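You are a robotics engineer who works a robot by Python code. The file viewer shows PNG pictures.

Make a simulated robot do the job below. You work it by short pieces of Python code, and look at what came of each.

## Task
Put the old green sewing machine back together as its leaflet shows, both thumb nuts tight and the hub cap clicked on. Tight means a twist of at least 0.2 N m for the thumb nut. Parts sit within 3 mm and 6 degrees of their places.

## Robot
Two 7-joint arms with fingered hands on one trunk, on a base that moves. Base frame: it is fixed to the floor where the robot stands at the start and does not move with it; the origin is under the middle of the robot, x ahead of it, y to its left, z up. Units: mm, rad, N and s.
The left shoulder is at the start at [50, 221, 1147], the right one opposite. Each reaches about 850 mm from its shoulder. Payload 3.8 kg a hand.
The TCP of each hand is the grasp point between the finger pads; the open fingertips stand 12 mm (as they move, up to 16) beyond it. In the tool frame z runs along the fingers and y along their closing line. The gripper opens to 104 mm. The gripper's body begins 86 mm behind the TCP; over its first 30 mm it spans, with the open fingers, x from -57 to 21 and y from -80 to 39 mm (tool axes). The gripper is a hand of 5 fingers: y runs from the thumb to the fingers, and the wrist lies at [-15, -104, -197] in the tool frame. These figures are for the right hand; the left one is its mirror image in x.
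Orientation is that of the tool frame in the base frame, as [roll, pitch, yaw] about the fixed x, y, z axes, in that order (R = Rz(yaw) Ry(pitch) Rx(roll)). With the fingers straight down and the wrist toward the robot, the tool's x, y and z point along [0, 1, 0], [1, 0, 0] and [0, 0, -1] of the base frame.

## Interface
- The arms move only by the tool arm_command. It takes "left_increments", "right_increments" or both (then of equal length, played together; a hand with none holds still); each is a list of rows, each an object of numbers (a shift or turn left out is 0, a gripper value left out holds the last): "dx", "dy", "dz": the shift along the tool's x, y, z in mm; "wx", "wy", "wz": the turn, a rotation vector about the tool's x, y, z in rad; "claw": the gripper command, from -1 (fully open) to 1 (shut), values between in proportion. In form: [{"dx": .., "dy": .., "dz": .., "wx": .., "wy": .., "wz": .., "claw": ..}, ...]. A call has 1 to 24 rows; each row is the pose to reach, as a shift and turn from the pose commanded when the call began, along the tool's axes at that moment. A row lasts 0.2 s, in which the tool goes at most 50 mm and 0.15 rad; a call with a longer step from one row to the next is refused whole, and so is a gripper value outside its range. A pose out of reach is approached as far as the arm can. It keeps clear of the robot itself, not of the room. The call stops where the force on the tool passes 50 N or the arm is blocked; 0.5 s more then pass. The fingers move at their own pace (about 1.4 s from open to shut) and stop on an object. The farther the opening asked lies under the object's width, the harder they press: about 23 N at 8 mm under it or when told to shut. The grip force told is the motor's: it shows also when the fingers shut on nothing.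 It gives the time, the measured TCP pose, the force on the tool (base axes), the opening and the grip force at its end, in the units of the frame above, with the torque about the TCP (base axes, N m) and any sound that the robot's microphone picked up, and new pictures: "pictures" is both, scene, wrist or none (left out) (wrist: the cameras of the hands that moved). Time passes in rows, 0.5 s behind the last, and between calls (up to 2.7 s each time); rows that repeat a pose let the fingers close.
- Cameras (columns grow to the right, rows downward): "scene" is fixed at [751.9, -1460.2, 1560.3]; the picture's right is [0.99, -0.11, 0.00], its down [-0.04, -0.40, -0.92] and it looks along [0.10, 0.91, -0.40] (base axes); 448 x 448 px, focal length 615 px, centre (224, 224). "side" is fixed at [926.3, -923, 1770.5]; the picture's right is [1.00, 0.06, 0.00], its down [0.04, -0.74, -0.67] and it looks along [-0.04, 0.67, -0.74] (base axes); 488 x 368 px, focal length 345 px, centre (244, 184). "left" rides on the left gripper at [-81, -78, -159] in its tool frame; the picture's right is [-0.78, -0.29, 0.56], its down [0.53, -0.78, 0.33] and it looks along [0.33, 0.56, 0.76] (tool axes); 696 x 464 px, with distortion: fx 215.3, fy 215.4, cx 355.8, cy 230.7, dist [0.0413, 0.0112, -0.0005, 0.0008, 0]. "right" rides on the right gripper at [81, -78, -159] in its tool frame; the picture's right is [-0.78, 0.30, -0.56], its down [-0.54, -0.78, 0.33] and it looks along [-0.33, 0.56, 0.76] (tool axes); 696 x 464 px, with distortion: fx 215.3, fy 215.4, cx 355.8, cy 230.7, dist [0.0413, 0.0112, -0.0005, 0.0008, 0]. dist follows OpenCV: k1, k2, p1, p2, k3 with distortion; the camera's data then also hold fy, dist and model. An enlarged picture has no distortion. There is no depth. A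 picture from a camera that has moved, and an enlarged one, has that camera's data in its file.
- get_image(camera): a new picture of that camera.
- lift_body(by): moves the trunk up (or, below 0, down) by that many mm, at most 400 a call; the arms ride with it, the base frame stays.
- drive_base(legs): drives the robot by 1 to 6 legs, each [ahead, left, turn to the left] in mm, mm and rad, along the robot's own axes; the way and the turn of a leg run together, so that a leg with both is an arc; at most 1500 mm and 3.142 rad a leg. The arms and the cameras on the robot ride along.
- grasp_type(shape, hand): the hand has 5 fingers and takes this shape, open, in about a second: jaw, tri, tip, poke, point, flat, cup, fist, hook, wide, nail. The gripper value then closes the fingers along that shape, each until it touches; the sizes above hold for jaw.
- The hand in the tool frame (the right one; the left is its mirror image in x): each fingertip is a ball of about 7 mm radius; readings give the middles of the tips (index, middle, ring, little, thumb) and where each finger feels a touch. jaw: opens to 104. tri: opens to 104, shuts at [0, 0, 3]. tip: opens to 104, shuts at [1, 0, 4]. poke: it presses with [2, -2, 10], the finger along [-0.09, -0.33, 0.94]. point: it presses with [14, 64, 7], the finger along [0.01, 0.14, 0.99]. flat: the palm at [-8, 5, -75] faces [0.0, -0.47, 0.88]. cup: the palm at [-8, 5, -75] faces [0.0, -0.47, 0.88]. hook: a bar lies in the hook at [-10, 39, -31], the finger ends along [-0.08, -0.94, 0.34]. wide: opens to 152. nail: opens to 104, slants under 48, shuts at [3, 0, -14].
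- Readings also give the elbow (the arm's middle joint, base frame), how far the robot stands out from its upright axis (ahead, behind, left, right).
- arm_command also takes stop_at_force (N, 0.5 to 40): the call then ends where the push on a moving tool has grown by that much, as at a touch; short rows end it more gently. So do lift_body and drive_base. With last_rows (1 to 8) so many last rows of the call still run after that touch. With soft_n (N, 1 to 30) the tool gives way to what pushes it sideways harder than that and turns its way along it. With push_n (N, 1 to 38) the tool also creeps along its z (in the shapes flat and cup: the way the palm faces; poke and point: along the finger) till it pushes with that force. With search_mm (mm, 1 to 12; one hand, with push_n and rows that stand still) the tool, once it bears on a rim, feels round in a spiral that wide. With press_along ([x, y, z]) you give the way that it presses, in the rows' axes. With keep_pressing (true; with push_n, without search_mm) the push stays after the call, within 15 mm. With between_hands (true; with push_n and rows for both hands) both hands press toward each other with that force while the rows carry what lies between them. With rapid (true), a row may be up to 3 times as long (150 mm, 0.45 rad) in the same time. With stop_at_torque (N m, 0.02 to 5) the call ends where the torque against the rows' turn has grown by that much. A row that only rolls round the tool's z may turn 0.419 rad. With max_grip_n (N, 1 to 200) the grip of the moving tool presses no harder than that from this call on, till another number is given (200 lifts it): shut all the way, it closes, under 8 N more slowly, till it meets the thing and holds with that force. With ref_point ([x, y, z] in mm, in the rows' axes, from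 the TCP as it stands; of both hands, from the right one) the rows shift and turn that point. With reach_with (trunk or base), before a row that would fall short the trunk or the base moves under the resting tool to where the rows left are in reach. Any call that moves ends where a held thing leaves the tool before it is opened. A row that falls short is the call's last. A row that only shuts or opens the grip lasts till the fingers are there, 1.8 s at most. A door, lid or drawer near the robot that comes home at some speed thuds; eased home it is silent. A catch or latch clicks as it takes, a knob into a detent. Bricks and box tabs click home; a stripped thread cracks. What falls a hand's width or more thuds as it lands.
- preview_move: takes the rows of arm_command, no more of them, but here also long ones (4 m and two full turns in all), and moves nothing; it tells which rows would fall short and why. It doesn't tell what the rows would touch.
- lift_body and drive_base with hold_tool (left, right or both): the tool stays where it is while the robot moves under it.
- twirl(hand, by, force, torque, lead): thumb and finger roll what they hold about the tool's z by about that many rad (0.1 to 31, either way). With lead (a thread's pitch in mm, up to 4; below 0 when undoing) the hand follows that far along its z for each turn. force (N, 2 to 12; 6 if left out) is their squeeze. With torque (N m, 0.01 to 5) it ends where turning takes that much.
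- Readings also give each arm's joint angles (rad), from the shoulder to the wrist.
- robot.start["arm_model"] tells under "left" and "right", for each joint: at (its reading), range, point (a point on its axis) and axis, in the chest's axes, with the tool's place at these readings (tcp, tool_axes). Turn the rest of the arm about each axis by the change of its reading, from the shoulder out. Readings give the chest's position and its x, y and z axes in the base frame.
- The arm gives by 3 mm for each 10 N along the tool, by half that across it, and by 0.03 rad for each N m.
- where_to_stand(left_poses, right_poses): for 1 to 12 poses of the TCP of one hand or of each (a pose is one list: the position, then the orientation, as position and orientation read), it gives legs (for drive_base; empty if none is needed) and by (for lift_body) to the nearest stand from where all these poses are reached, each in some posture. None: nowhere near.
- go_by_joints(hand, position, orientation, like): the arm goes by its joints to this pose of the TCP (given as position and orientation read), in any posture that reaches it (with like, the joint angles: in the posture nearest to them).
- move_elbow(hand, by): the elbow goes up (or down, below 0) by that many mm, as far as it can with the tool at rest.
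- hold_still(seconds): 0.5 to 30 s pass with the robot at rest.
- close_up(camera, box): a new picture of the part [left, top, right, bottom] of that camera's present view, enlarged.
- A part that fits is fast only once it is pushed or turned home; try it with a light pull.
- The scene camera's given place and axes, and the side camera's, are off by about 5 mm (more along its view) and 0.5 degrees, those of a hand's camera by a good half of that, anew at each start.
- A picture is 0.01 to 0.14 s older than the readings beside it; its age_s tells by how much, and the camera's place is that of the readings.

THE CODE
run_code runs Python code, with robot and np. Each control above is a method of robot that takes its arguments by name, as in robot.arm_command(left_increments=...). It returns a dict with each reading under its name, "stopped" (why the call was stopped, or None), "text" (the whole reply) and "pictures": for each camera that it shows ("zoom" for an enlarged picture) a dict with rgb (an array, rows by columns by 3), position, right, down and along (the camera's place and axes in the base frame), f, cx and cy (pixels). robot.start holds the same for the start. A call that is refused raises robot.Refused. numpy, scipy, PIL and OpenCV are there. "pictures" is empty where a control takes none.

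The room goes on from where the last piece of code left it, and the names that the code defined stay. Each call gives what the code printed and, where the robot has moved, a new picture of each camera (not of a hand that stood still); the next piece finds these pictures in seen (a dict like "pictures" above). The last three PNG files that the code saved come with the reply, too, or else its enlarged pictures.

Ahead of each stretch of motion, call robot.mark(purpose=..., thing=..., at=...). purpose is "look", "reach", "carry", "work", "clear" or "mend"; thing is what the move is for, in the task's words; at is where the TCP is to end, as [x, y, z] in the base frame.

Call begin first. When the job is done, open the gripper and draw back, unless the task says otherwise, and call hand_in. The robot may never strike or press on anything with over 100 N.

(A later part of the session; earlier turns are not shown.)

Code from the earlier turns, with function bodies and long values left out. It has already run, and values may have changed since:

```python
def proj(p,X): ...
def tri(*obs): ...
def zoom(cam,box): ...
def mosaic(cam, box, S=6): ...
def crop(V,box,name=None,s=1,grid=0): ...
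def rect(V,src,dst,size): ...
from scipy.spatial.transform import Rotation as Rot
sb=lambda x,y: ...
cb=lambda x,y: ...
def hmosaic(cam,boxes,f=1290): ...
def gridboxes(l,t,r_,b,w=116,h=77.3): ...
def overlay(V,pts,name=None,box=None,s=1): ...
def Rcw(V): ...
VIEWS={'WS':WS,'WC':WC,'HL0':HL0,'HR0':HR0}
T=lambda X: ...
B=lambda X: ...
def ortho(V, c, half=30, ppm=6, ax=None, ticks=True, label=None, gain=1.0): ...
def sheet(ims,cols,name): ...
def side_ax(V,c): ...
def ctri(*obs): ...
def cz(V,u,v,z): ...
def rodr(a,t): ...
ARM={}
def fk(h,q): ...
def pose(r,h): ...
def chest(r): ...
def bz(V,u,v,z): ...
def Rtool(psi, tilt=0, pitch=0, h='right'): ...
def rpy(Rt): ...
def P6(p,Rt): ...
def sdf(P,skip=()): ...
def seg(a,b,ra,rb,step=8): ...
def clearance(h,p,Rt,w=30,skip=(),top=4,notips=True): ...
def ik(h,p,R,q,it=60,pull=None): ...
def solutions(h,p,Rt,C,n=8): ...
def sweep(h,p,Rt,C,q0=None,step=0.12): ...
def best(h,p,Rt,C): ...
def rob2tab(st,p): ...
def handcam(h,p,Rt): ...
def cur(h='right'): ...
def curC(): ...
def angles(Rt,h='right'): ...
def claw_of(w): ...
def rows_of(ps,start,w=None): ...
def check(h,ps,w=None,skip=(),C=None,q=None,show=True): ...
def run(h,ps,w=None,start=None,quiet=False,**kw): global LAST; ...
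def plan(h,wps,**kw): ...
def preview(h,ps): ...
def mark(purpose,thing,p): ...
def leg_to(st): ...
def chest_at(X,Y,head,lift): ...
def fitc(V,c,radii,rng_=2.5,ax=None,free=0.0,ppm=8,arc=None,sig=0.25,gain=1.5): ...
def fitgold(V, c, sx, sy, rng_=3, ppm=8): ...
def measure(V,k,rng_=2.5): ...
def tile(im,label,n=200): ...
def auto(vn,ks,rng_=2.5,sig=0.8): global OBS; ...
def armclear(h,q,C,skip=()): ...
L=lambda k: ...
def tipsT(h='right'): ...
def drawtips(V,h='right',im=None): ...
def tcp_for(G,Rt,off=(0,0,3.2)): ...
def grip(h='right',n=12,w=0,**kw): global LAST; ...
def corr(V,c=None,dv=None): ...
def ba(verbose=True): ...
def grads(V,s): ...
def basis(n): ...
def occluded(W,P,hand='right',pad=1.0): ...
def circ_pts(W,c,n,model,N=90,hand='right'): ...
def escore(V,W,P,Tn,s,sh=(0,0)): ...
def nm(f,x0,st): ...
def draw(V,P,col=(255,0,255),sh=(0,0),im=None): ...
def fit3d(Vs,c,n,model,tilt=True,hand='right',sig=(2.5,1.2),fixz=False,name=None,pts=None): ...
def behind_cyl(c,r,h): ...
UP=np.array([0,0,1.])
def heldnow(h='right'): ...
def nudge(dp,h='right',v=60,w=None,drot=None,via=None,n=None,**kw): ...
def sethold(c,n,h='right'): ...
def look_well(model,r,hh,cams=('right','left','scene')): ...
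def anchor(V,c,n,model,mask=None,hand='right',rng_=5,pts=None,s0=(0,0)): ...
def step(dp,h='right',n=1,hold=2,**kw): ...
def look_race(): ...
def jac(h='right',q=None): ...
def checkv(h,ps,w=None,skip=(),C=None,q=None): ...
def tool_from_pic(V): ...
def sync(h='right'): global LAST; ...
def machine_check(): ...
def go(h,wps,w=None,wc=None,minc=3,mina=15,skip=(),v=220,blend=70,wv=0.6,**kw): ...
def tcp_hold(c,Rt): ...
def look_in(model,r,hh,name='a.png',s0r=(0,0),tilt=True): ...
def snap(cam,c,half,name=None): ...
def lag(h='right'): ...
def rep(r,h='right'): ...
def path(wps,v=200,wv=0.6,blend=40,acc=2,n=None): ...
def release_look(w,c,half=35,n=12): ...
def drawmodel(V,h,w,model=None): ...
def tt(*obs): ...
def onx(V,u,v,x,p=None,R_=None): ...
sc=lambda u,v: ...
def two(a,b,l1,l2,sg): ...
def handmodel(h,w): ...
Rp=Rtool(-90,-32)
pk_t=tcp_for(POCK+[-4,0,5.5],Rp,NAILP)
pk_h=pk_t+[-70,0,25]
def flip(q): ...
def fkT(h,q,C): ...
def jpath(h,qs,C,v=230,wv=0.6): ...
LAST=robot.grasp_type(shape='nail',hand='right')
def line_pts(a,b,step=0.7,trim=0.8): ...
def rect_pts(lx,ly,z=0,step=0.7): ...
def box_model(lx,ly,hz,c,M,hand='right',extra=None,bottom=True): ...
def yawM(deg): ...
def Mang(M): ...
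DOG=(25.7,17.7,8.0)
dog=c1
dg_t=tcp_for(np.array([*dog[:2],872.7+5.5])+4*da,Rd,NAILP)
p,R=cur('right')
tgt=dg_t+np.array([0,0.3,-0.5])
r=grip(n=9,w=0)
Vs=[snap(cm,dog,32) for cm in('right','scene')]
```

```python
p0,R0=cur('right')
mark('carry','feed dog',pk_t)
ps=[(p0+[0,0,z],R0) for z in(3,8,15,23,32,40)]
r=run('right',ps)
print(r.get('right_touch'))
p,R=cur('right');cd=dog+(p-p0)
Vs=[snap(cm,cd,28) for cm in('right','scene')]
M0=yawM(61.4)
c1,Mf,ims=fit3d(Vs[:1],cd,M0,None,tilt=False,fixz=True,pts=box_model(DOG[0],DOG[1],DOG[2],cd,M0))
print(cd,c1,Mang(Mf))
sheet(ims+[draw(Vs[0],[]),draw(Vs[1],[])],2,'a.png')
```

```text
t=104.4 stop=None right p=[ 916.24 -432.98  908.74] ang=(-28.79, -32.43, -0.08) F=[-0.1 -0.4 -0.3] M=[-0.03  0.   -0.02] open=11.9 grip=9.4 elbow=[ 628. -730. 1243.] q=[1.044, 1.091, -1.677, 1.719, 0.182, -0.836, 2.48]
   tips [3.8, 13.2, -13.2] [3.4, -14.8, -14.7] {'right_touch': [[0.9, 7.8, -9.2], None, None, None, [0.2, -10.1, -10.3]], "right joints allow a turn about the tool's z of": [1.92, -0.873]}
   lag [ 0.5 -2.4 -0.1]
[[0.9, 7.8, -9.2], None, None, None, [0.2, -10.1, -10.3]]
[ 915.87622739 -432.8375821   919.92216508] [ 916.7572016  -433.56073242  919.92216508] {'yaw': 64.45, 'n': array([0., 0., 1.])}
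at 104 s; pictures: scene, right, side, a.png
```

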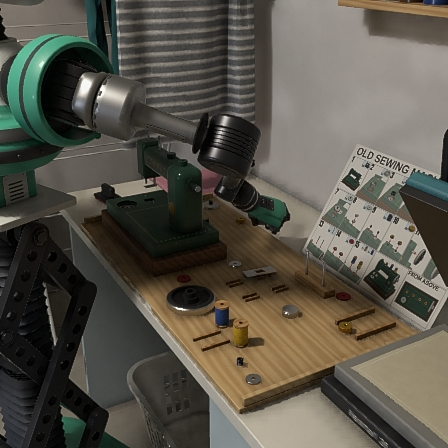

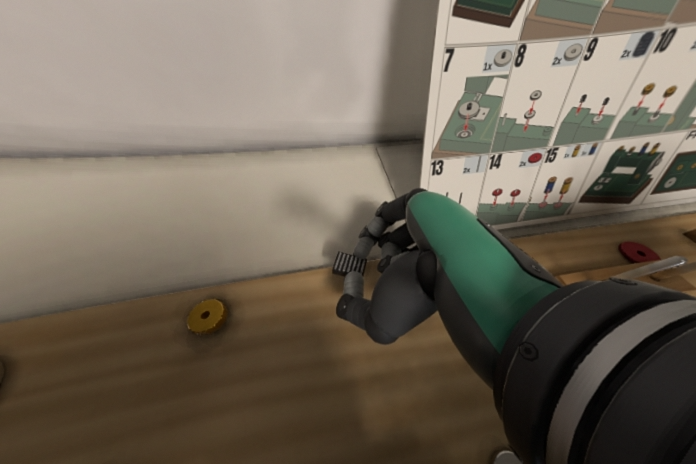

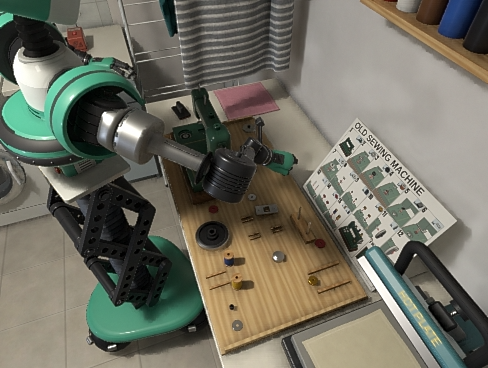

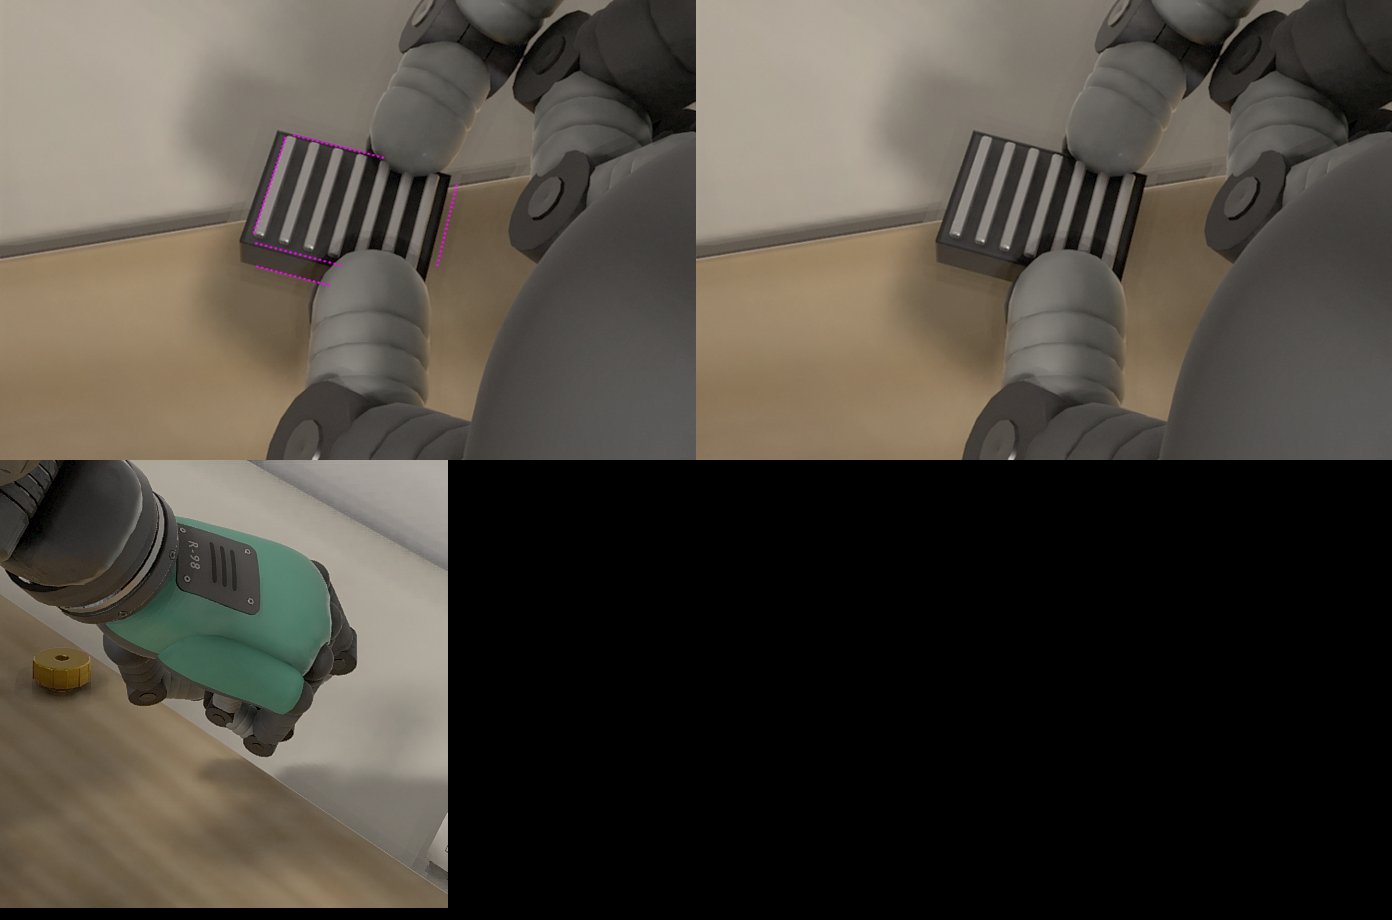

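```python
print(ARM['right']['lim'].T)
C=curC();q0=np.array(LAST['right_joint angles'])
for st in [None,(300,-300,25),(290,-280,25),(280,-300,20),(300,-300,15)]:
    Cc=C if st is None else chest_at(*st,170)
    for nm_,p in(('hover',pk_h),('place',pk_t)):
        s=sweep('right',p,Rp,Cc,q0=[1.61,-0.13,-2.18,1.66,-1.57,1.78,0.84])
        s=sorted(s,key=lambda o:-o[0])
        print(st,nm_,len(s),s[0], 'range elbow z',min(o[3][2] for o in s),max(o[3][2] for o in s))
print(clearance('right',pk_t,Rp,13,top=6));print(clearance('right',pk_h,Rp,13,top=6))
r=robot.preview_move(right_increments=[{'dz':-20.}]);print(r['text'])
```

```text
[[-1.15192 -0.40143 -2.56563  0.03491 -2.86234 -2.00713 -3.00197]
 [ 2.96706  2.56563  2.56563  2.51327  2.86234  2.00713  3.00197]]
None hover 6 (0.1, (107, 'stud2'), array([ 1.49, -0.3 , -2.11,  1.35, -1.64,  1.88,  0.7 ]), array([ 611., -353., 1286.])) range elbow z 1259.0 1323.0
None place 10 (0.17, (55, 'head'), array([ 1.41, -0.23, -2.11,  1.18, -1.79,  1.84,  0.5 ]), array([ 621., -369., 1263.])) range elbow z 1219.0 1314.0
(300, -300, 25) hover 9 (0.23, (99, 'towel'), array([ 1.61, -0.13, -2.18,  1.66, -1.57,  1.78,  0.84]), array([ 641., -317., 1315.])) range elbow z 1270.0 1380.0
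(300, -300, 25) place 11 (0.31, (54, 'towel'), array([ 1.59, -0.07, -2.26,  1.51, -1.65,  1.7 ,  0.66]), array([ 650., -331., 1307.])) range elbow z 1241.0 1361.0
(290, -280, 25) hover 11 (0.29, (98, 'towel'), array([ 1.69, -0.11, -2.25,  1.73, -1.53,  1.7 ,  0.85]), array([ 634., -303., 1336.])) range elbow z 1260.0 1397.0
(290, -280, 25) place 12 (0.29, (53, 'towel'), array([ 1.61, -0.02, -2.28,  1.58, -1.67,  1.68,  0.67]), array([ 650., -326., 1313.])) range elbow z 1232.0 1368.0
(280, -300, 20) hover 10 (0.22, (111, 'towel'), array([ 1.61, -0.18, -2.19,  1.58, -1.61,  1.77,  0.73]), array([ 609., -334., 1315.])) range elbow z 1257.0 1377.0
(280, -300, 20) place 12 (0.26, (57, 'towel'), array([ 1.52, -0.11, -2.2 ,  1.4 , -1.76,  1.74,  0.54]), array([ 619., -352., 1290.])) range elbow z 1227.0 1353.0
(300, -300, 15) hover 7 (0.16, (109, 'stud2'), array([ 1.53, -0.25, -2.12,  1.55, -1.69,  1.85,  0.72]), array([ 613., -346., 1296.])) range elbow z 1266.0 1350.0
(300, -300, 15) place 10 (0.19, (55, 'head'), array([ 1.45, -0.18, -2.13,  1.37, -1.85,  1.81,  0.52]), array([ 620., -364., 1273.])) range elbow z 1221.0 1330.0
[('little/bed', 4.2), ('tips/pinL', 4.6), ('thumb/head', 4.9), ('tips/pinR', 4.9), ('cam/towel', 6.9), ('index/head', 7.2)]
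[('thumb/bed', 33.7), ('index/bed', 34.8), ('ring/bed', 35.5), ('little/bed', 37.7), ('middle/bed', 40.1), ('cam/towel', 47.6)]
every row is in reach
right fingertips at the last pose, as now bent (base frame): [[1026.0, -49.0, 939.0], [1008.0, -82.0, 970.0], [1004.0, -100.0, 968.0], [1002.0, -113.0, 966.0], [998.0, -49.0, 940.0]]
at 104 s; pictures: scene, side
```

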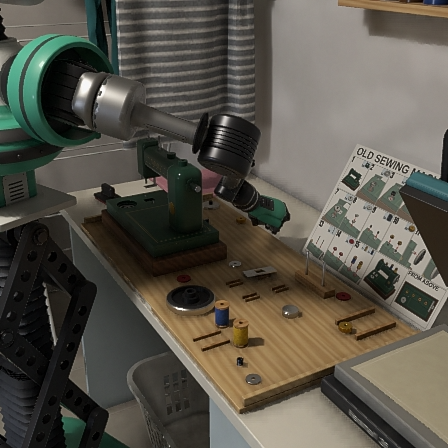

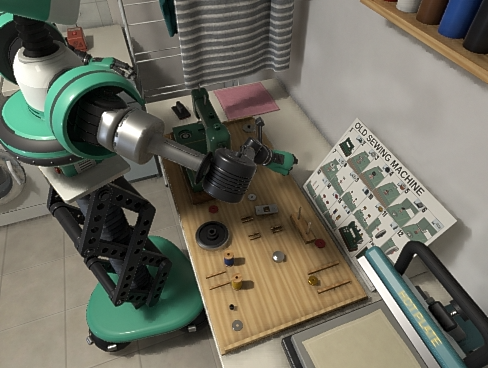

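```python
from scipy.interpolate import CubicSpline
import time
def armS(h,q,C):
    p,R,P,A=fk(h,q);P=P@C[1].T+C[0]
    t=np.linspace(0,1,7)[:,None]
    S=np.r_[np.c_[P[1]+t*(P[3]-P[1]),np.full(7,45.)],[[*P[3],68]],np.c_[P[3]+t*(P[4]-P[3]),np.linspace(45,35,7)],np.c_[P[4]+t[::3]*(P[5]-P[4]),np.full(3,33.)]]
    return C[0]+C[1]@p,C[1]@R,S,P
def jopt(h,qa,qb,C,w=13,nv=3,mh=30,ma=45,init=None,N=26,extra=None,maxit=60,body=250):
    Sh,_=handmodel(h,w);Sh=Sh[::2] if extra is None else np.r_[Sh[::2],extra];lim=ARM[h]['lim'];qa=np.array(qa,float);qb=np.array(qb,float)
    ts=np.linspace(0,1,nv+2);tt=np.linspace(0,1,N);Bm=CubicSpline(ts,np.eye(nv+2),bc_type='natural')(tt)
    x0=(np.array([qa+(qb-qa)*s for s in ts[1:-1]]) if init is None else np.array(init,float)).ravel()
    def ev(x):
        Q=Bm@np.r_[[qa],x.reshape(nv,7),[qb]];o=[armS(h,q,C) for q in Q]
        Hs=np.array([np.c_[p+Sh[:,:3]@R.T,Sh[:,3]] for p,R,_,_ in o]);As=np.array([s[2] for s in o])
        dh=(sdf(Hs[...,:3].reshape(-1,3),())[0].min(1)-Hs[...,3].ravel()).reshape(N,-1).min(1);da_=(sdf(As[...,:3].reshape(-1,3),())[0].min(1)-As[...,3].ravel()).reshape(N,-1).min(1)
        db=(np.linalg.norm(Hs[...,:2]-C[0][:2],axis=2)-Hs[...,3]).min(1)
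        return Q,o,dh,da_,db
    _,_,dh0,da0,db0=ev(x0);ramp=lambda m,d:np.minimum(m,np.minimum(d[0]+tt*6*m,d[-1]+(1-tt)*6*m))
    th,ta,tb=ramp(mh,dh0),ramp(ma,da0),np.minimum(body,min(db0[0],db0[-1]))
    def res(x):
        Q,o,dh,da_,db=ev(x);Pp=np.array([s[0] for s in o]);m=np.minimum(Q-lim[:,0],lim[:,1]-Q)
        return np.r_[(np.diff(Q,axis=0)*[2,2,1.5,1.5,1,1,1]).ravel(),np.diff(Pp,axis=0).ravel()/90,np.maximum(th-dh,0)/12,np.maximum(ta-da_,0)/15,np.maximum(tb-db,0)/25,np.maximum(0.18-m[1:-1],0).ravel()*4]
    from scipy.optimize import least_squares
    s=least_squares(res,x0,max_nfev=maxit,diff_step=1e-3,ftol=1e-3);Q,o,dh,da_,db=ev(s.x)
    print('cost',round(s.cost,2),'hand',dh.round().astype(int),'arm',da_.min().round(),'body',db.min().round())
    return np.r_[[qa],s.x.reshape(nv,7),[qb]]
def jrows(h,qs,C,v=220,wv=0.6,jv=0.9,tail=()):
    Q=CubicSpline(np.linspace(0,1,len(qs)),qs,bc_type='natural')(np.linspace(0,1,300));F=[fkT(h,q,C) for q in Q]
    d=np.array([max(np.linalg.norm(F[i+1][0]-F[i][0])/v,Rot.from_matrix(F[i][1].T@F[i+1][1]).magnitude()/wv,np.abs(Q[i+1]-Q[i]).max()/jv) for i in range(299)]);S=np.r_[0,np.cumsum(d)]/0.2
    up=[.12,.32,.65];dn=[.65,.32,.14,.05,.02];rest=S[-1]-sum(up)-sum(dn);k=max(int(np.ceil(rest)),1);sp=np.array(up+[max(rest,.1)/k]*k+dn);ss=np.cumsum(sp)/sp.sum()*S[-1]
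    Qs=np.array([np.interp(ss,S,Q[:,j]) for j in range(7)]).T
    return [fkT(h,q,C) for q in Qs],Qs
C2=chest_at(296,-290,25,170)
s=sweep('right',pk_h,Rp,C2,q0=[1.61,-0.13,-2.18,1.66,-1.57,1.78,0.84]);qh=max(s,key=lambda o:o[0])[2];print(qh)
t0=time.time()
# whole carry as if from the new stand, to see its shape
pl=np.array([905,-440,1010.]);ql,ok=ik('right',C2[1].T@(pl-C2[0]),C2[1].T@cur()[1],q0);print(ql.round(2),ok)
QS=jopt('right',ql,qh,C2,init=[[1.4,1.2,-1.7,1.9,0.1,-0.5,2.2],[1.8,0.8,-1.9,1.8,-0.6,0.3,1.7],[1.8,0.3,-2.1,1.8,-1.2,1.2,1.2]]);print(QS.round(2),time.time()-t0)
ps,Qs=jrows('right',QS,C2);q=ql
for (p,R),qq in zip(ps,Qs):
    q,ok=ik('right',C2[1].T@(p-C2[0]),C2[1].T@R,q);print(p.round(),angles(R),qq.round(2),np.abs(q-qq).max().round(2),ok)
```

```text
[ 1.67 -0.14 -2.24  1.7  -1.52  1.71  0.85]
[ 1.19  1.5  -1.64  2.    0.43 -0.79  2.22] True
cost 5.36 hand [50 42 39 41 47 54 61 68 68 57 44 35 30 25  7 14 27 42 47 43 35 30 30 36
 32 27] arm 44.0 body 263.0
[[ 1.19  1.5  -1.64  2.    0.43 -0.79  2.22]
 [ 1.47  1.21 -1.89  1.83 -0.06 -0.31  2.18]
 [ 1.43  1.02 -1.66  1.82 -0.66  0.52  1.29]
 [ 1.94  0.24 -2.19  1.93 -1.14  1.06  1.25]
 [ 1.67 -0.14 -2.24  1.7  -1.52  1.71  0.85]] 3.1120543479919434
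[ 907. -435. 1011.] (-28.15, -32.89, 0.17) [ 1.2   1.49 -1.65  1.99  0.42 -0.78  2.23] 0.01 True
[ 910. -423. 1012.] (-26.43, -34.06, 0.87) [ 1.23  1.46 -1.68  1.98  0.39 -0.76  2.25] 0.04 True
[ 916. -398. 1016.] (-22.83, -36.08, 2.45) [ 1.28  1.42 -1.74  1.95  0.33 -0.71  2.27] 0.1 True
[ 922. -364. 1024.] (-17.05, -38.14, 5.25) [ 1.35  1.36 -1.8   1.92  0.25 -0.64  2.3 ] 0.17 True
[ 925. -335. 1032.] (-11.07, -38.96, 8.36) [ 1.4   1.31 -1.85  1.9   0.18 -0.57  2.31] 0.23 True
[ 924. -311. 1040.] (-4.99, -38.72, 11.62) [ 1.43  1.27 -1.88  1.87  0.11 -0.51  2.3 ] 0.26 True
[ 921. -291. 1047.] (1.2, -37.62, 14.92) [ 1.45  1.25 -1.9   1.86  0.06 -0.45  2.28] 0.27 True
[ 917. -274. 1054.] (7.52, -35.76, 18.17) [ 1.47  1.22 -1.9   1.84  0.   -0.38  2.24] 0.26 True
[ 913. -261. 1060.] (14.01, -33.24, 21.32) [ 1.47  1.21 -1.9   1.83 -0.05 -0.33  2.19] 0.24 True
[ 907. -249. 1066.] (20.69, -30.09, 24.31) [ 1.47  1.2  -1.88  1.82 -0.09 -0.27  2.14] 0.22 True
[ 902. -239. 1071.] (27.64, -26.35, 27.07) [ 1.46  1.19 -1.86  1.82 -0.14 -0.21  2.08] 0.23 True
[ 895. -231. 1076.] (34.87, -22.07, 29.52) [ 1.46  1.18 -1.84  1.81 -0.18 -0.15  2.02] 0.22 True
[ 889. -224. 1081.] (42.4, -17.3, 31.59) [ 1.45  1.18 -1.82  1.81 -0.22 -0.09  1.95] 0.22 True
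[ 882. -217. 1085.] (50.23, -12.1, 33.2) [ 1.44  1.17 -1.8   1.8  -0.26 -0.04  1.89] 0.2 True
[ 875. -210. 1089.] (58.3, -6.57, 34.3) [ 1.43  1.17 -1.77  1.8  -0.3   0.02  1.82] 0.19 True
[ 868. -204. 1092.] (66.52, -0.85, 34.84) [ 1.42  1.16 -1.75  1.8  -0.34  0.07  1.76] 0.18 True
[ 860. -198. 1096.] (74.8, 4.92, 34.8) [ 1.41  1.16 -1.73  1.8  -0.38  0.13  1.69] 0.17 True
[ 851. -192. 1098.] (83.02, 10.58, 34.19) [ 1.41  1.15 -1.71  1.8  -0.41  0.18  1.63] 0.16 True
[ 842. -185. 1101.] (91.08, 15.98, 33.03) [ 1.4   1.14 -1.69  1.8  -0.45  0.23  1.57] 0.15 True
[ 832. -178. 1103.] (98.91, 20.99, 31.37) [ 1.4   1.12 -1.67  1.8  -0.49  0.29  1.51] 0.15 True
[ 820. -171. 1105.] (106.45, 25.52, 29.28) [ 1.4   1.11 -1.66  1.8  -0.53  0.34  1.45] 0.14 True
[ 808. -162. 1107.] (113.7, 29.49, 26.82) [ 1.4   1.09 -1.65  1.81 -0.56  0.39  1.4 ] 0.14 True
[ 794. -154. 1108.] (120.66, 32.85, 24.07) [ 1.41  1.06 -1.65  1.81 -0.6   0.44  1.35] 0.14 True
[ 778. -144. 1108.] (127.37, 35.56, 21.09) [ 1.42  1.04 -1.65  1.82 -0.64  0.49  1.31] 0.14 True
[ 760. -134. 1108.] (133.85, 37.57, 17.94) [ 1.44  1.   -1.66  1.82 -0.68  0.54  1.27] 0.14 True
[ 740. -124. 1107.] (140.13, 38.85, 14.67) [ 1.47  0.96 -1.68  1.83 -0.71  0.58  1.25] 0.13 True
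[ 719. -115. 1105.] (146.23, 39.43, 11.3) [ 1.5   0.92 -1.7   1.84 -0.75  0.62  1.23] 0.13 True
[ 697. -107. 1101.] (152.15, 39.3, 7.85) [ 1.53  0.87 -1.73  1.85 -0.78  0.66  1.21] 0.12 True
[ 675. -102. 1096.] (157.91, 38.48, 4.32) [ 1.57  0.82 -1.76  1.86 -0.82  0.7   1.2 ] 0.11 True
[ 654.  -99. 1090.] (163.52, 36.98, 0.75) [ 1.61  0.76 -1.8   1.87 -0.85  0.74  1.2 ] 0.09 True
[ 635.  -98. 1082.] (169.01, 34.81, -2.82) [ 1.65  0.71 -1.84  1.88 -0.89  0.78  1.2 ] 0.08 True
[ 618. -101. 1072.] (174.42, 31.99, -6.36) [ 1.69  0.65 -1.89  1.89 -0.92  0.81  1.21] 0.07 True
[ 605. -106. 1062.] (179.79, 28.56, -9.8) [ 1.74  0.59 -1.93  1.9  -0.95  0.84  1.22] 0.05 True
[ 595. -114. 1051.] (-174.84, 24.53, -13.08) [ 1.78  0.53 -1.98  1.91 -0.98  0.88  1.22] 0.04 True
[ 590. -123. 1041.] (-169.4, 19.97, -16.14) [ 1.82  0.47 -2.03  1.92 -1.02  0.91  1.23] 0.03 True
[ 587. -135. 1031.] (-163.83, 14.91, -18.9) [ 1.86  0.41 -2.07  1.92 -1.05  0.94  1.24] 0.02 True
[ 589. -147. 1021.] (-158.07, 9.41, -21.27) [ 1.89  0.35 -2.12  1.93 -1.08  0.98  1.25] 0.01 True
[ 593. -159. 1013.] (-152.06, 3.55, -23.15) [ 1.92  0.29 -2.16  1.93 -1.11  1.02  1.25] 0.0 True
[ 600. -172. 1007.] (-145.77, -2.52, -24.4) [ 1.94  0.24 -2.2   1.93 -1.14  1.06  1.25] 0.01 True
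[ 608. -183. 1001.] (-139.18, -8.62, -24.88) [ 1.96  0.18 -2.23  1.92 -1.18  1.11  1.24] 0.01 True
[ 616. -192.  997.] (-132.42, -14.5, -24.48) [ 1.96  0.13 -2.25  1.91 -1.21  1.16  1.23] 0.0 True
[ 624. -199.  993.] (-125.63, -19.87, -23.15) [ 1.96  0.08 -2.27  1.9  -1.25  1.22  1.2 ] 0.01 True
[ 630. -204.  990.] (-119.0, -24.47, -20.91) [ 1.94  0.04 -2.29  1.88 -1.29  1.28  1.17] 0.02 True
[ 634. -206.  986.] (-112.67, -28.07, -17.86) [ 1.91 -0.   -2.29  1.85 -1.33  1.35  1.12] 0.05 True
[ 634. -205.  982.] (-106.7, -30.57, -14.17) [ 1.86 -0.04 -2.29  1.82 -1.37  1.43  1.07] 0.08 True
[ 632. -202.  977.] (-101.12, -31.98, -10.01) [ 1.81 -0.07 -2.28  1.79 -1.42  1.51  1.01] 0.11 True
[ 627. -198.  971.] (-95.85, -32.43, -5.54) [ 1.75 -0.1  -2.26  1.75 -1.46  1.6   0.94] 0.15 True
[ 622. -195.  967.] (-92.57, -32.3, -2.52) [ 1.71 -0.12 -2.25  1.72 -1.49  1.66  0.89] 0.18 True
[ 619. -194.  965.] (-90.98, -32.13, -1.01) [ 1.68 -0.13 -2.24  1.71 -1.51  1.69  0.87] 0.19 True
[ 618. -193.  965.] (-90.29, -32.04, -0.34) [ 1.67 -0.14 -2.24  1.7  -1.52  1.7   0.86] 0.2 True
[ 618. -193.  964.] (-90.05, -32.01, -0.11) [ 1.67 -0.14 -2.24  1.7  -1.52  1.71  0.85] 0.2 True
[ 617. -193.  964.] (-89.95, -31.99, -0.01) [ 1.67 -0.14 -2.24  1.7  -1.52  1.71  0.85] 0.2 True
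at 104 s; pictures: none, as the robot has not moved
```

```python
def jopt(h,qa,qb,C,w=13,nv=3,mh=30,ma=45,init=None,N=36,extra=None,maxit=80,body=250,k=1.0,quiet=False):
    Sh,_=handmodel(h,w);Sh=Sh[::2] if extra is None else np.r_[Sh[::2],extra];lim=ARM[h]['lim'];qa=np.array(qa,float);qb=np.array(qb,float)
    if init is not None: nv=len(init)
    ts=np.linspace(0,1,nv+2);tt=np.linspace(0,1,N);Bm=CubicSpline(ts,np.eye(nv+2),bc_type='natural')(tt)
    x0=(np.array([qa+(qb-qa)*s for s in ts[1:-1]]) if init is None else np.array(init,float)).ravel()
    def ev(x):
        Q=Bm@np.r_[[qa],x.reshape(nv,7),[qb]];o=[armS(h,q,C) for q in Q]
        Hs=np.array([np.c_[p+Sh[:,:3]@R.T,Sh[:,3]] for p,R,_,_ in o]);As=np.array([s[2] for s in o])
        dh=(sdf(Hs[...,:3].reshape(-1,3),())[0].min(1)-Hs[...,3].ravel()).reshape(N,-1).min(1);da_=(sdf(As[...,:3].reshape(-1,3),())[0].min(1)-As[...,3].ravel()).reshape(N,-1).min(1)
        db=(np.linalg.norm(Hs[...,:2]-C[0][:2],axis=2)-Hs[...,3]).min(1)
        return Q,o,dh,da_,db
    _,_,dh0,da0,db0=ev(x0);ramp=lambda m,d:np.minimum(m,np.minimum(d[0]+tt*4*m,d[-1]+(1-tt)*4*m))
    th,ta,tb=ramp(mh,dh0),ramp(ma,da0),np.minimum(body,min(db0[0],db0[-1]));sc=np.sqrt(N/26)
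    def res(x):
        Q,o,dh,da_,db=ev(x);Pp=np.array([s[0] for s in o]);m=np.minimum(Q-lim[:,0],lim[:,1]-Q)
        return np.r_[sc*(np.diff(Q,axis=0)*[2,2,1.5,1.5,1,1,1]).ravel(),sc*np.diff(Pp,axis=0).ravel()/90,k*np.maximum(th-dh,0)/10,k*np.maximum(ta-da_,0)/15,np.maximum(tb-db,0)/25,np.maximum(0.18-m[1:-1],0).ravel()*4]
    from scipy.optimize import least_squares
    s=least_squares(res,x0,max_nfev=maxit,diff_step=1e-3,ftol=1e-3);Q,o,dh,da_,db=ev(s.x)
    if not quiet: print('cost',round(s.cost,2),'hand',dh.round().astype(int),'arm',da_.min().round(),'body',db.min().round())
    return np.r_[[qa],s.x.reshape(nv,7),[qb]]
def ikT(h,p,R,C,q): return ik(h,C[1].T@(np.asarray(p,float)-C[0]),C[1].T@R,q)
def showj(h,QS,C,q=None,every=3,**kw):
    ps,Qs=jrows(h,QS,C,**kw);q=QS[0] if q is None else q
    for i,((p,R),qq) in enumerate(zip(ps,Qs)):
        q,ok=ikT(h,p,R,C,q)
        if i%every==0 or not ok or i==len(ps)-1: print(i,p.round(),np.round(angles(R,h)),q.round(2),np.abs(q-qq).max().round(2),'' if ok else 'FAIL')
    return ps
R1=Rtool(0,-30);p1=np.array([880,-440,1100.])
qa_,ok=ikT('right',p1,R1,C,q0);print(qa_.round(2),ok)
p2,R2=fkT('right',qa_,C2);print(p2.round(),angles(R2),clearance('right',p2,R2,13))
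lin=lambda s:qa_+(qh-qa_)*s
init=[]
for s,p,psi,tl,pt in((.2,[850,-310,1150],50,-10,25),(.4,[790,-270,1190],105,15,30),(.6,[680,-240,1185],155,30,20),(.8,[585,-200,1070],205,10,-10)):
    q,ok=ikT('right',p,Rtool(psi,tl,pt),C2,lin(s));print(q.round(2),ok);init.append(q)
QS=jopt('right',qa_,qh,C2,init=init,mh=35,k=1.5);print(QS.round(2));ps=showj('right',QS,C2)
```

```text
[ 1.46  1.48 -1.63  2.05  1.03 -0.69  1.39] True
[ 872. -348. 1098.] (1.94, -29.99, -0.03) [('thumb/pillar', 95.4), ('tips/pillar', 100.2), ('thumb/arm', 103.5), ('tips/arm', 109.0)]
[ 2.25  1.5  -2.4   2.08  1.43 -0.33  0.31] True
[ 2.16  1.31 -2.28  1.85 -0.27  0.8   1.42] True
[ 1.87  1.13 -1.92  1.86 -0.39  1.23  1.02] True
[ 1.9   0.57 -2.02  1.98 -0.9   1.22  1.1 ] True
cost 2.32 hand [ 96  80  67  60  58  60  68  79  92 103 104 102 100  88  76  60  47  38
  35  38  38  40  43  46  42  38  40  35  35  36  40  44  45  45  34  27] arm 45.0 body 262.0
[[ 1.46  1.48 -1.63  2.05  1.03 -0.69  1.39]
 [ 2.07  1.49 -2.32  2.1   1.24 -0.17  0.42]
 [ 2.05  1.32 -2.28  1.92 -0.12  0.62  1.35]
 [ 1.9   1.06 -1.96  1.85 -0.43  1.22  1.04]
 [ 1.9   0.53 -2.    1.94 -0.93  1.29  1.09]
 [ 1.67 -0.14 -2.24  1.7  -1.52  1.71  0.85]]
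0 [ 870. -348. 1098.] [  3. -30.   0.] [ 1.46  1.48 -1.63  2.05  1.04 -0.69  1.37] 0.01 
3 [ 846. -333. 1096.] [ 16. -27.   3.] [ 1.46  1.49 -1.64  2.07  1.17 -0.61  1.07] 0.16 
6 [ 822. -313. 1101.] [ 34. -22.  12.] [ 1.45  1.51 -1.66  2.1   1.33 -0.46  0.63] 0.4 
9 [ 833. -295. 1125.] [ 47. -12.  27.] [ 1.44  1.51 -1.67  2.11  1.3  -0.24  0.36] 0.63 
12 [ 848. -270. 1165.] [62. -1. 41.] [ 0.87  1.47 -1.07  2.05  2.42 -0.09 -1.01] 1.7 
15 [ 815. -249. 1175.] [84.  7. 43.] [ 0.63  1.37 -0.77  1.98  2.65 -0.4  -1.42] 2.52 
18 [ 774. -250. 1155.] [105.  11.  34.] [ 0.76  1.31 -0.84  1.92  2.46 -0.75 -1.38] 2.74 
21 [ 744. -257. 1148.] [125.  16.  25.] [ 0.86  1.22 -0.86  1.87  2.34 -1.06 -1.46] 2.82 
24 [ 715. -250. 1161.] [146.  23.  20.] [ 0.94  1.11 -0.86  1.84  2.31 -1.3  -1.62] 2.82 
27 [ 678. -230. 1172.] [166.  28.  14.] [ 1.01  0.98 -0.88  1.85  2.27 -1.47 -1.76] 2.8 
30 [ 634. -208. 1153.] [-177.   25.    4.] [ 1.1   0.81 -0.98  1.9   2.11 -1.61 -1.8 ] 2.87 
33 [ 605. -197. 1108.] [-163.   15.   -7.] [ 1.17  0.65 -1.15  1.94  1.89 -1.72 -1.8 ] 2.99 
36 [ 598. -199. 1058.] [-146.    2.  -14.] [ 1.21  0.52 -1.34  1.93  1.68 -1.83 -1.88] 3.15 
39 [ 603. -205. 1015.] [-127.  -11.  -14.] [ 1.24  0.39 -1.53  1.87  1.51 -1.93 -2.02] 3.36 
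42 [ 612. -205.  984.] [-108.  -22.   -9.] [ 1.28  0.25 -1.73  1.8   1.37 -2.01 -2.18] 3.56 
45 [ 617. -196.  967.] [-93. -31.  -2.] [ 1.37  0.07 -1.95  1.72  1.32 -2.01 -2.3 ] 3.69 
48 [ 617. -193.  964.] [-90. -32.  -0.] [ 1.39  0.04 -1.99  1.7   1.31 -2.01 -2.32] 3.72 
49 [ 617. -193.  964.] [-90. -32.  -0.] [ 1.39  0.03 -1.99  1.7   1.31 -2.01 -2.32] 3.72
at 104 s; pictures: none, as the robot has not moved
```

```python
def nullv(h,q):
    pp,RR,P,A=fk(h,q);J=np.r_[np.cross(A,pp-P).T/300,A.T];return np.linalg.svd(J)[2][-1]
def jopt(h,qa,qb,C,w=13,nv=3,mh=30,ma=45,init=None,N=36,extra=None,maxit=80,body=250,k=1.0,kn=6,quiet=False):
    Sh,_=handmodel(h,w);Sh=Sh[::2] if extra is None else np.r_[Sh[::2],extra];lim=ARM[h]['lim'];qa=np.array(qa,float);qb=np.array(qb,float)
    if init is not None: nv=len(init)
    ts=np.linspace(0,1,nv+2);tt=np.linspace(0,1,N);Bm=CubicSpline(ts,np.eye(nv+2),bc_type='natural')(tt)
    x0=(np.array([qa+(qb-qa)*s for s in ts[1:-1]]) if init is None else np.array(init,float)).ravel()
    def ev(x):
        Q=Bm@np.r_[[qa],x.reshape(nv,7),[qb]];o=[armS(h,q,C) for q in Q]
        Hs=np.array([np.c_[p+Sh[:,:3]@R.T,Sh[:,3]] for p,R,_,_ in o]);As=np.array([s[2] for s in o])
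        dh=(sdf(Hs[...,:3].reshape(-1,3),())[0].min(1)-Hs[...,3].ravel()).reshape(N,-1).min(1);da_=(sdf(As[...,:3].reshape(-1,3),())[0].min(1)-As[...,3].ravel()).reshape(N,-1).min(1)
        db=(np.linalg.norm(Hs[...,:2]-C[0][:2],axis=2)-Hs[...,3]).min(1)
        return Q,o,dh,da_,db
    _,_,dh0,da0,db0=ev(x0);ramp=lambda m,d:np.minimum(m,np.minimum(d[0]+tt*4*m,d[-1]+(1-tt)*4*m))
    th,ta,tb=ramp(mh,dh0),ramp(ma,da0),np.minimum(body,min(db0[0],db0[-1]));sc=np.sqrt(N/26)
    def res(x):
        Q,o,dh,da_,db=ev(x);Pp=np.array([s[0] for s in o]);m=np.minimum(Q-lim[:,0],lim[:,1]-Q);dQ=np.diff(Q,axis=0)
        nl=np.array([(lambda n:n*(n@d))(nullv(h,q)) for q,d in zip((Q[1:]+Q[:-1])/2,dQ)]) if kn else np.zeros(1)
        return np.r_[sc*(dQ*[2,2,1.5,1.5,1,1,1]).ravel(),sc*kn*nl.ravel(),sc*np.diff(Pp,axis=0).ravel()/90,k*np.maximum(th-dh,0)/10,k*np.maximum(ta-da_,0)/15,np.maximum(tb-db,0)/25,np.maximum(0.18-m[1:-1],0).ravel()*4]
    from scipy.optimize import least_squares
    s=least_squares(res,x0,max_nfev=maxit,diff_step=1e-3,ftol=1e-3);Q,o,dh,da_,db=ev(s.x)
    if not quiet: print('cost',round(s.cost,2),'hand',dh.round().astype(int),'arm',da_.min().round(),'body',db.min().round())
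    return np.r_[[qa],s.x.reshape(nv,7),[qb]]
qm=np.array([1.62,1.3,-1.9,1.85,-0.3,0.5,1.45])
for Cc in(C,C2):
    p,R=fkT('right',qm,Cc);print(p.round(),angles(R),clearance('right',p,R,13,top=2),armclear('right',qm,Cc))
QA=jopt('right',q0,qm,C,nv=2,mh=35,k=1.5,N=26);print(QA.round(2));psA=showj('right',QA,C)
QB=jopt('right',qm,qh,C2,init=[[1.8,1.12,-1.93,1.85,-0.43,1.1,1.15],[1.9,0.55,-2,1.94,-.93,1.29,1.09]],mh=35,k=1.5);print(QB.round(2));psB=showj('right',QB,C2)
```

```text
[ 823. -336. 1115.] (94.68, 11.43, 31.73) [('thumb/pillar', 81.1), ('tips/pillar', 84.3)] (148, 'pillar')
[ 812. -247. 1113.] (96.6, 11.4, 31.73) [('cam/boss2', 62.9), ('cam/pillar', 73.6)] (117, 'pillar')
cost 0.26 hand [40 45 50 55 59 62 58 54 50 47 44 42 41 41 41 43 45 48 52 57 61 66 72 77
 79 81] arm 33.0 body 430.0
[[ 1.04  1.09 -1.68  1.72  0.18 -0.84  2.48]
 [ 1.23  1.25 -1.79  1.79  0.19 -0.29  1.97]
 [ 1.44  1.3  -1.9   1.84 -0.01  0.09  1.65]
 [ 1.62  1.3  -1.9   1.85 -0.3   0.5   1.45]]
0 [ 917. -435.  910.] [-28. -33.  -0.] [ 1.05  1.09 -1.68  1.72  0.18 -0.82  2.47] 0.0 
3 [ 912. -422.  929.] [-15. -32.   2.] [ 1.1   1.15 -1.71  1.74  0.2  -0.63  2.29] 0.0 
6 [ 899. -405.  962.] [  4. -32.   7.] [ 1.2   1.23 -1.76  1.78  0.2  -0.37  2.04] 0.0 
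9 [ 884. -388.  996.] [ 22. -28.  16.] [ 1.3   1.27 -1.82  1.81  0.15 -0.15  1.83] 0.01 
12 [ 868. -369. 1029.] [ 41. -20.  25.] [ 1.41  1.29 -1.89  1.83  0.04  0.03  1.68] 0.01 
15 [ 851. -350. 1066.] [62. -8. 31.] [ 1.5   1.3  -1.92  1.85 -0.1   0.22  1.57] 0.01 
18 [ 832. -338. 1102.] [85.  6. 33.] [ 1.59  1.3  -1.91  1.85 -0.24  0.42  1.48] 0.01 
21 [ 824. -336. 1114.] [94. 11. 32.] [ 1.62  1.3  -1.91  1.85 -0.29  0.49  1.45] 0.01 
23 [ 823. -336. 1115.] [95. 11. 32.] [ 1.63  1.3  -1.91  1.85 -0.3   0.5   1.45] 0.01 
cost 0.78 hand [63 66 63 56 50 45 39 37 38 37 36 36 37 35 35 35 35 36 36 37 38 38 36 35
 35 37 38 40 42 44 45 47 49 42 34 27] arm 45.0 body 258.0
[[ 1.62  1.3  -1.9   1.85 -0.3   0.5   1.45]
 [ 1.82  0.94 -1.86  1.73 -0.59  1.33  0.99]
 [ 1.89  0.53 -1.97  1.93 -0.92  1.44  1.23]
 [ 1.67 -0.14 -2.24  1.7  -1.52  1.71  0.85]]
0 [ 811. -246. 1114.] [98. 12. 32.] [ 1.62  1.3  -1.9   1.85 -0.3   0.51  1.44] 0.0 
3 [ 793. -234. 1123.] [113.  19.  29.] [ 1.64  1.24 -1.88  1.82 -0.35  0.66  1.35] 0.01 
6 [ 766. -224. 1135.] [134.  26.  22.] [ 1.67  1.16 -1.85  1.77 -0.42  0.88  1.21] 0.03 
9 [ 738. -221. 1145.] [154.  30.  14.] [ 1.72  1.07 -1.83  1.73 -0.5   1.1   1.09] 0.04 
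12 [ 706. -222. 1152.] [172.  27.   7.] [ 1.78  0.96 -1.83  1.73 -0.59  1.31  1.01] 0.03 
15 [ 657. -221. 1146.] [-173.   17.   -0.] [ 1.85  0.81 -1.86  1.81 -0.7   1.43  1.07] 0.02 
18 [ 609. -223. 1107.] [-160.    2.   -7.] [ 1.9   0.6  -1.94  1.92 -0.87  1.44  1.22] 0.0 
21 [ 599. -228. 1055.] [-142.  -10.  -11.] [ 1.87  0.38 -2.03  1.92 -1.05  1.47  1.2 ] 0.01 
24 [ 608. -224. 1013.] [-123.  -20.  -10.] [ 1.82  0.17 -2.13  1.85 -1.21  1.54  1.09] 0.02 
27 [ 616. -210.  981.] [-104.  -28.   -5.] [ 1.76 -0.03 -2.22  1.77 -1.36  1.6   0.95] 0.04 
30 [ 618. -195.  966.] [-91. -32.  -1.] [ 1.73 -0.17 -2.28  1.71 -1.45  1.64  0.86] 0.06 
33 [ 617. -193.  964.] [-90. -32.  -0.] [ 1.72 -0.18 -2.29  1.7  -1.46  1.65  0.84] 0.06
at 104 s; pictures: none, as the robot has not moved
```

```python
preview('right',psA)
p,R=cur('right');sethold(cd,UP)
mark('carry','feed dog',pk_t)
r=run('right',psA)
print(r.get('right_touch'))
```

```text
every row is in reach
right fingertips at the last pose, as now bent (base frame): [[882.0, 19.0, 1132.0], [902.0, -13.0, 1163.0], [919.0, -12.0, 1172.0], [931.0, -11.0, 1178.0], [895.0, -3.0, 1119.0]]
t=109.2 stop=None right p=[ 822.31 -337.6  1113.61] ang=(94.73, 11.51, 31.59) F=[0.3 0.3 0. ] M=[-0.01 -0.03  0.04] open=11.3 grip=8.5 elbow=[ 606. -769. 1320.] q=[1.58, 1.302, -1.862, 1.843, -0.316, 0.51, 1.454]
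   tips [2.7, 13.1, -13.3] [3.0, -15.4, -14.4] {'right_touch': [[-0.1, 7.2, -8.9], None, None, None, [0.8, -11.1, -9.7]], "right joints allow a turn about the tool's z of": [0.698, -6.109]}
   lag [ 1.4 -0.9  0.9]
[[-0.1, 7.2, -8.9], None, None, None, [0.8, -11.1, -9.7]]
at 109 s; pictures: scene, right, side
```

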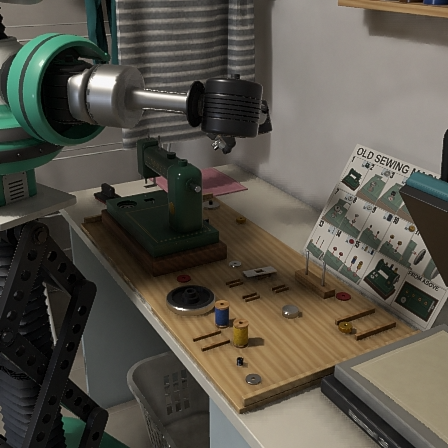

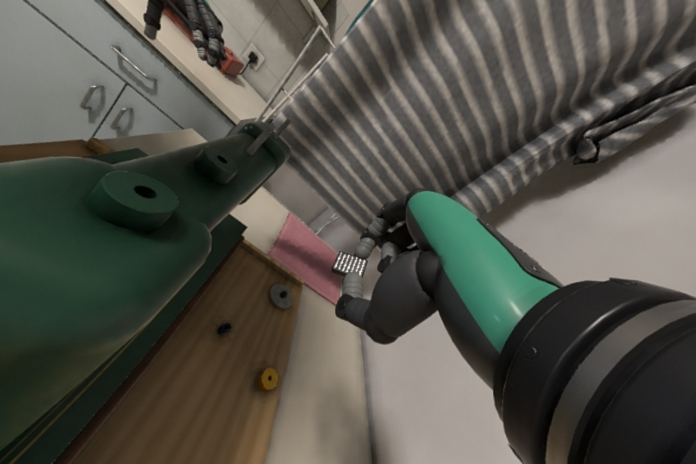

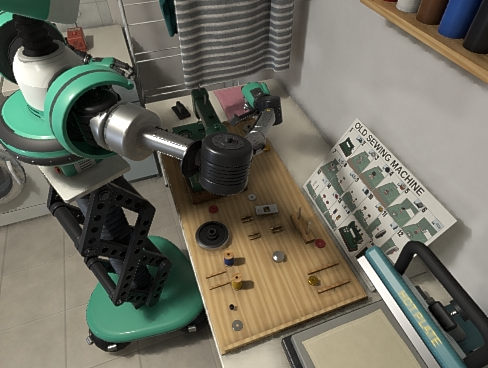

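```python
for k,c,hf in(('b1',L('boss1'),25),('b2',L('boss2'),25),('s1',L('stud1_top')-[0,0,15],30),('s2',L('stud2_top')-[0,0,15],30),('cov',np.array([891.8,-163.3,880]),35),('spA',np.array([821.5,-273,880]),20),('nutA',np.array([909,-308.7,880]),22)):
    snap('right',c,hf,name='R8'+k)
sheet([draw(VIEWS['R8'+k],[]) for k in('s2','cov','spA','nutA')],2,'a.png')
leg=leg_to((296,-290,25));print(leg)
mark('carry','feed dog',pk_t)
LAST=robot.drive_base(legs=[leg]);rep(LAST);print(LAST['stopped'],LAST.get('right_touch'))
C=curC();print(C[0],C2[0],np.degrees(np.arctan2(C[1][1,0],C[1][0,0])),cur('left')[0])
```

```text
[19.039270160635752, 67.59706789261112, 0.031132312998582434]
t=110.9 stop=None right p=[ 811.93 -250.94 1112.69] ang=(96.4, 11.42, 31.56) F=[ 0.5 -0.1 -0.4] M=[ 0.01 -0.03 -0.04] open=11.3 grip=9.6 elbow=[ 611. -693. 1319.] q=[1.58, 1.302, -1.862, 1.843, -0.316, 0.51, 1.456]
   tips [2.7, 13.1, -13.3] [3.0, -15.4, -14.4] {'right_touch': [[0.0, 7.7, -9.4], None, None, None, [1.0, -9.6, -9.7]]}
   lag [ 1.3 -2.3  1.6]
None [[0.0, 7.7, -9.4], None, None, None, [1.0, -9.6, -9.7]]
[ 273.19850928 -302.49585869 1329.        ] [ 273.07041299 -300.69224202 1324.81      ] 24.82991325585666 [ 421.91236297  193.95888217 1010.6       ]
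at 111 s; pictures: scene, right, left, side, a.png
```

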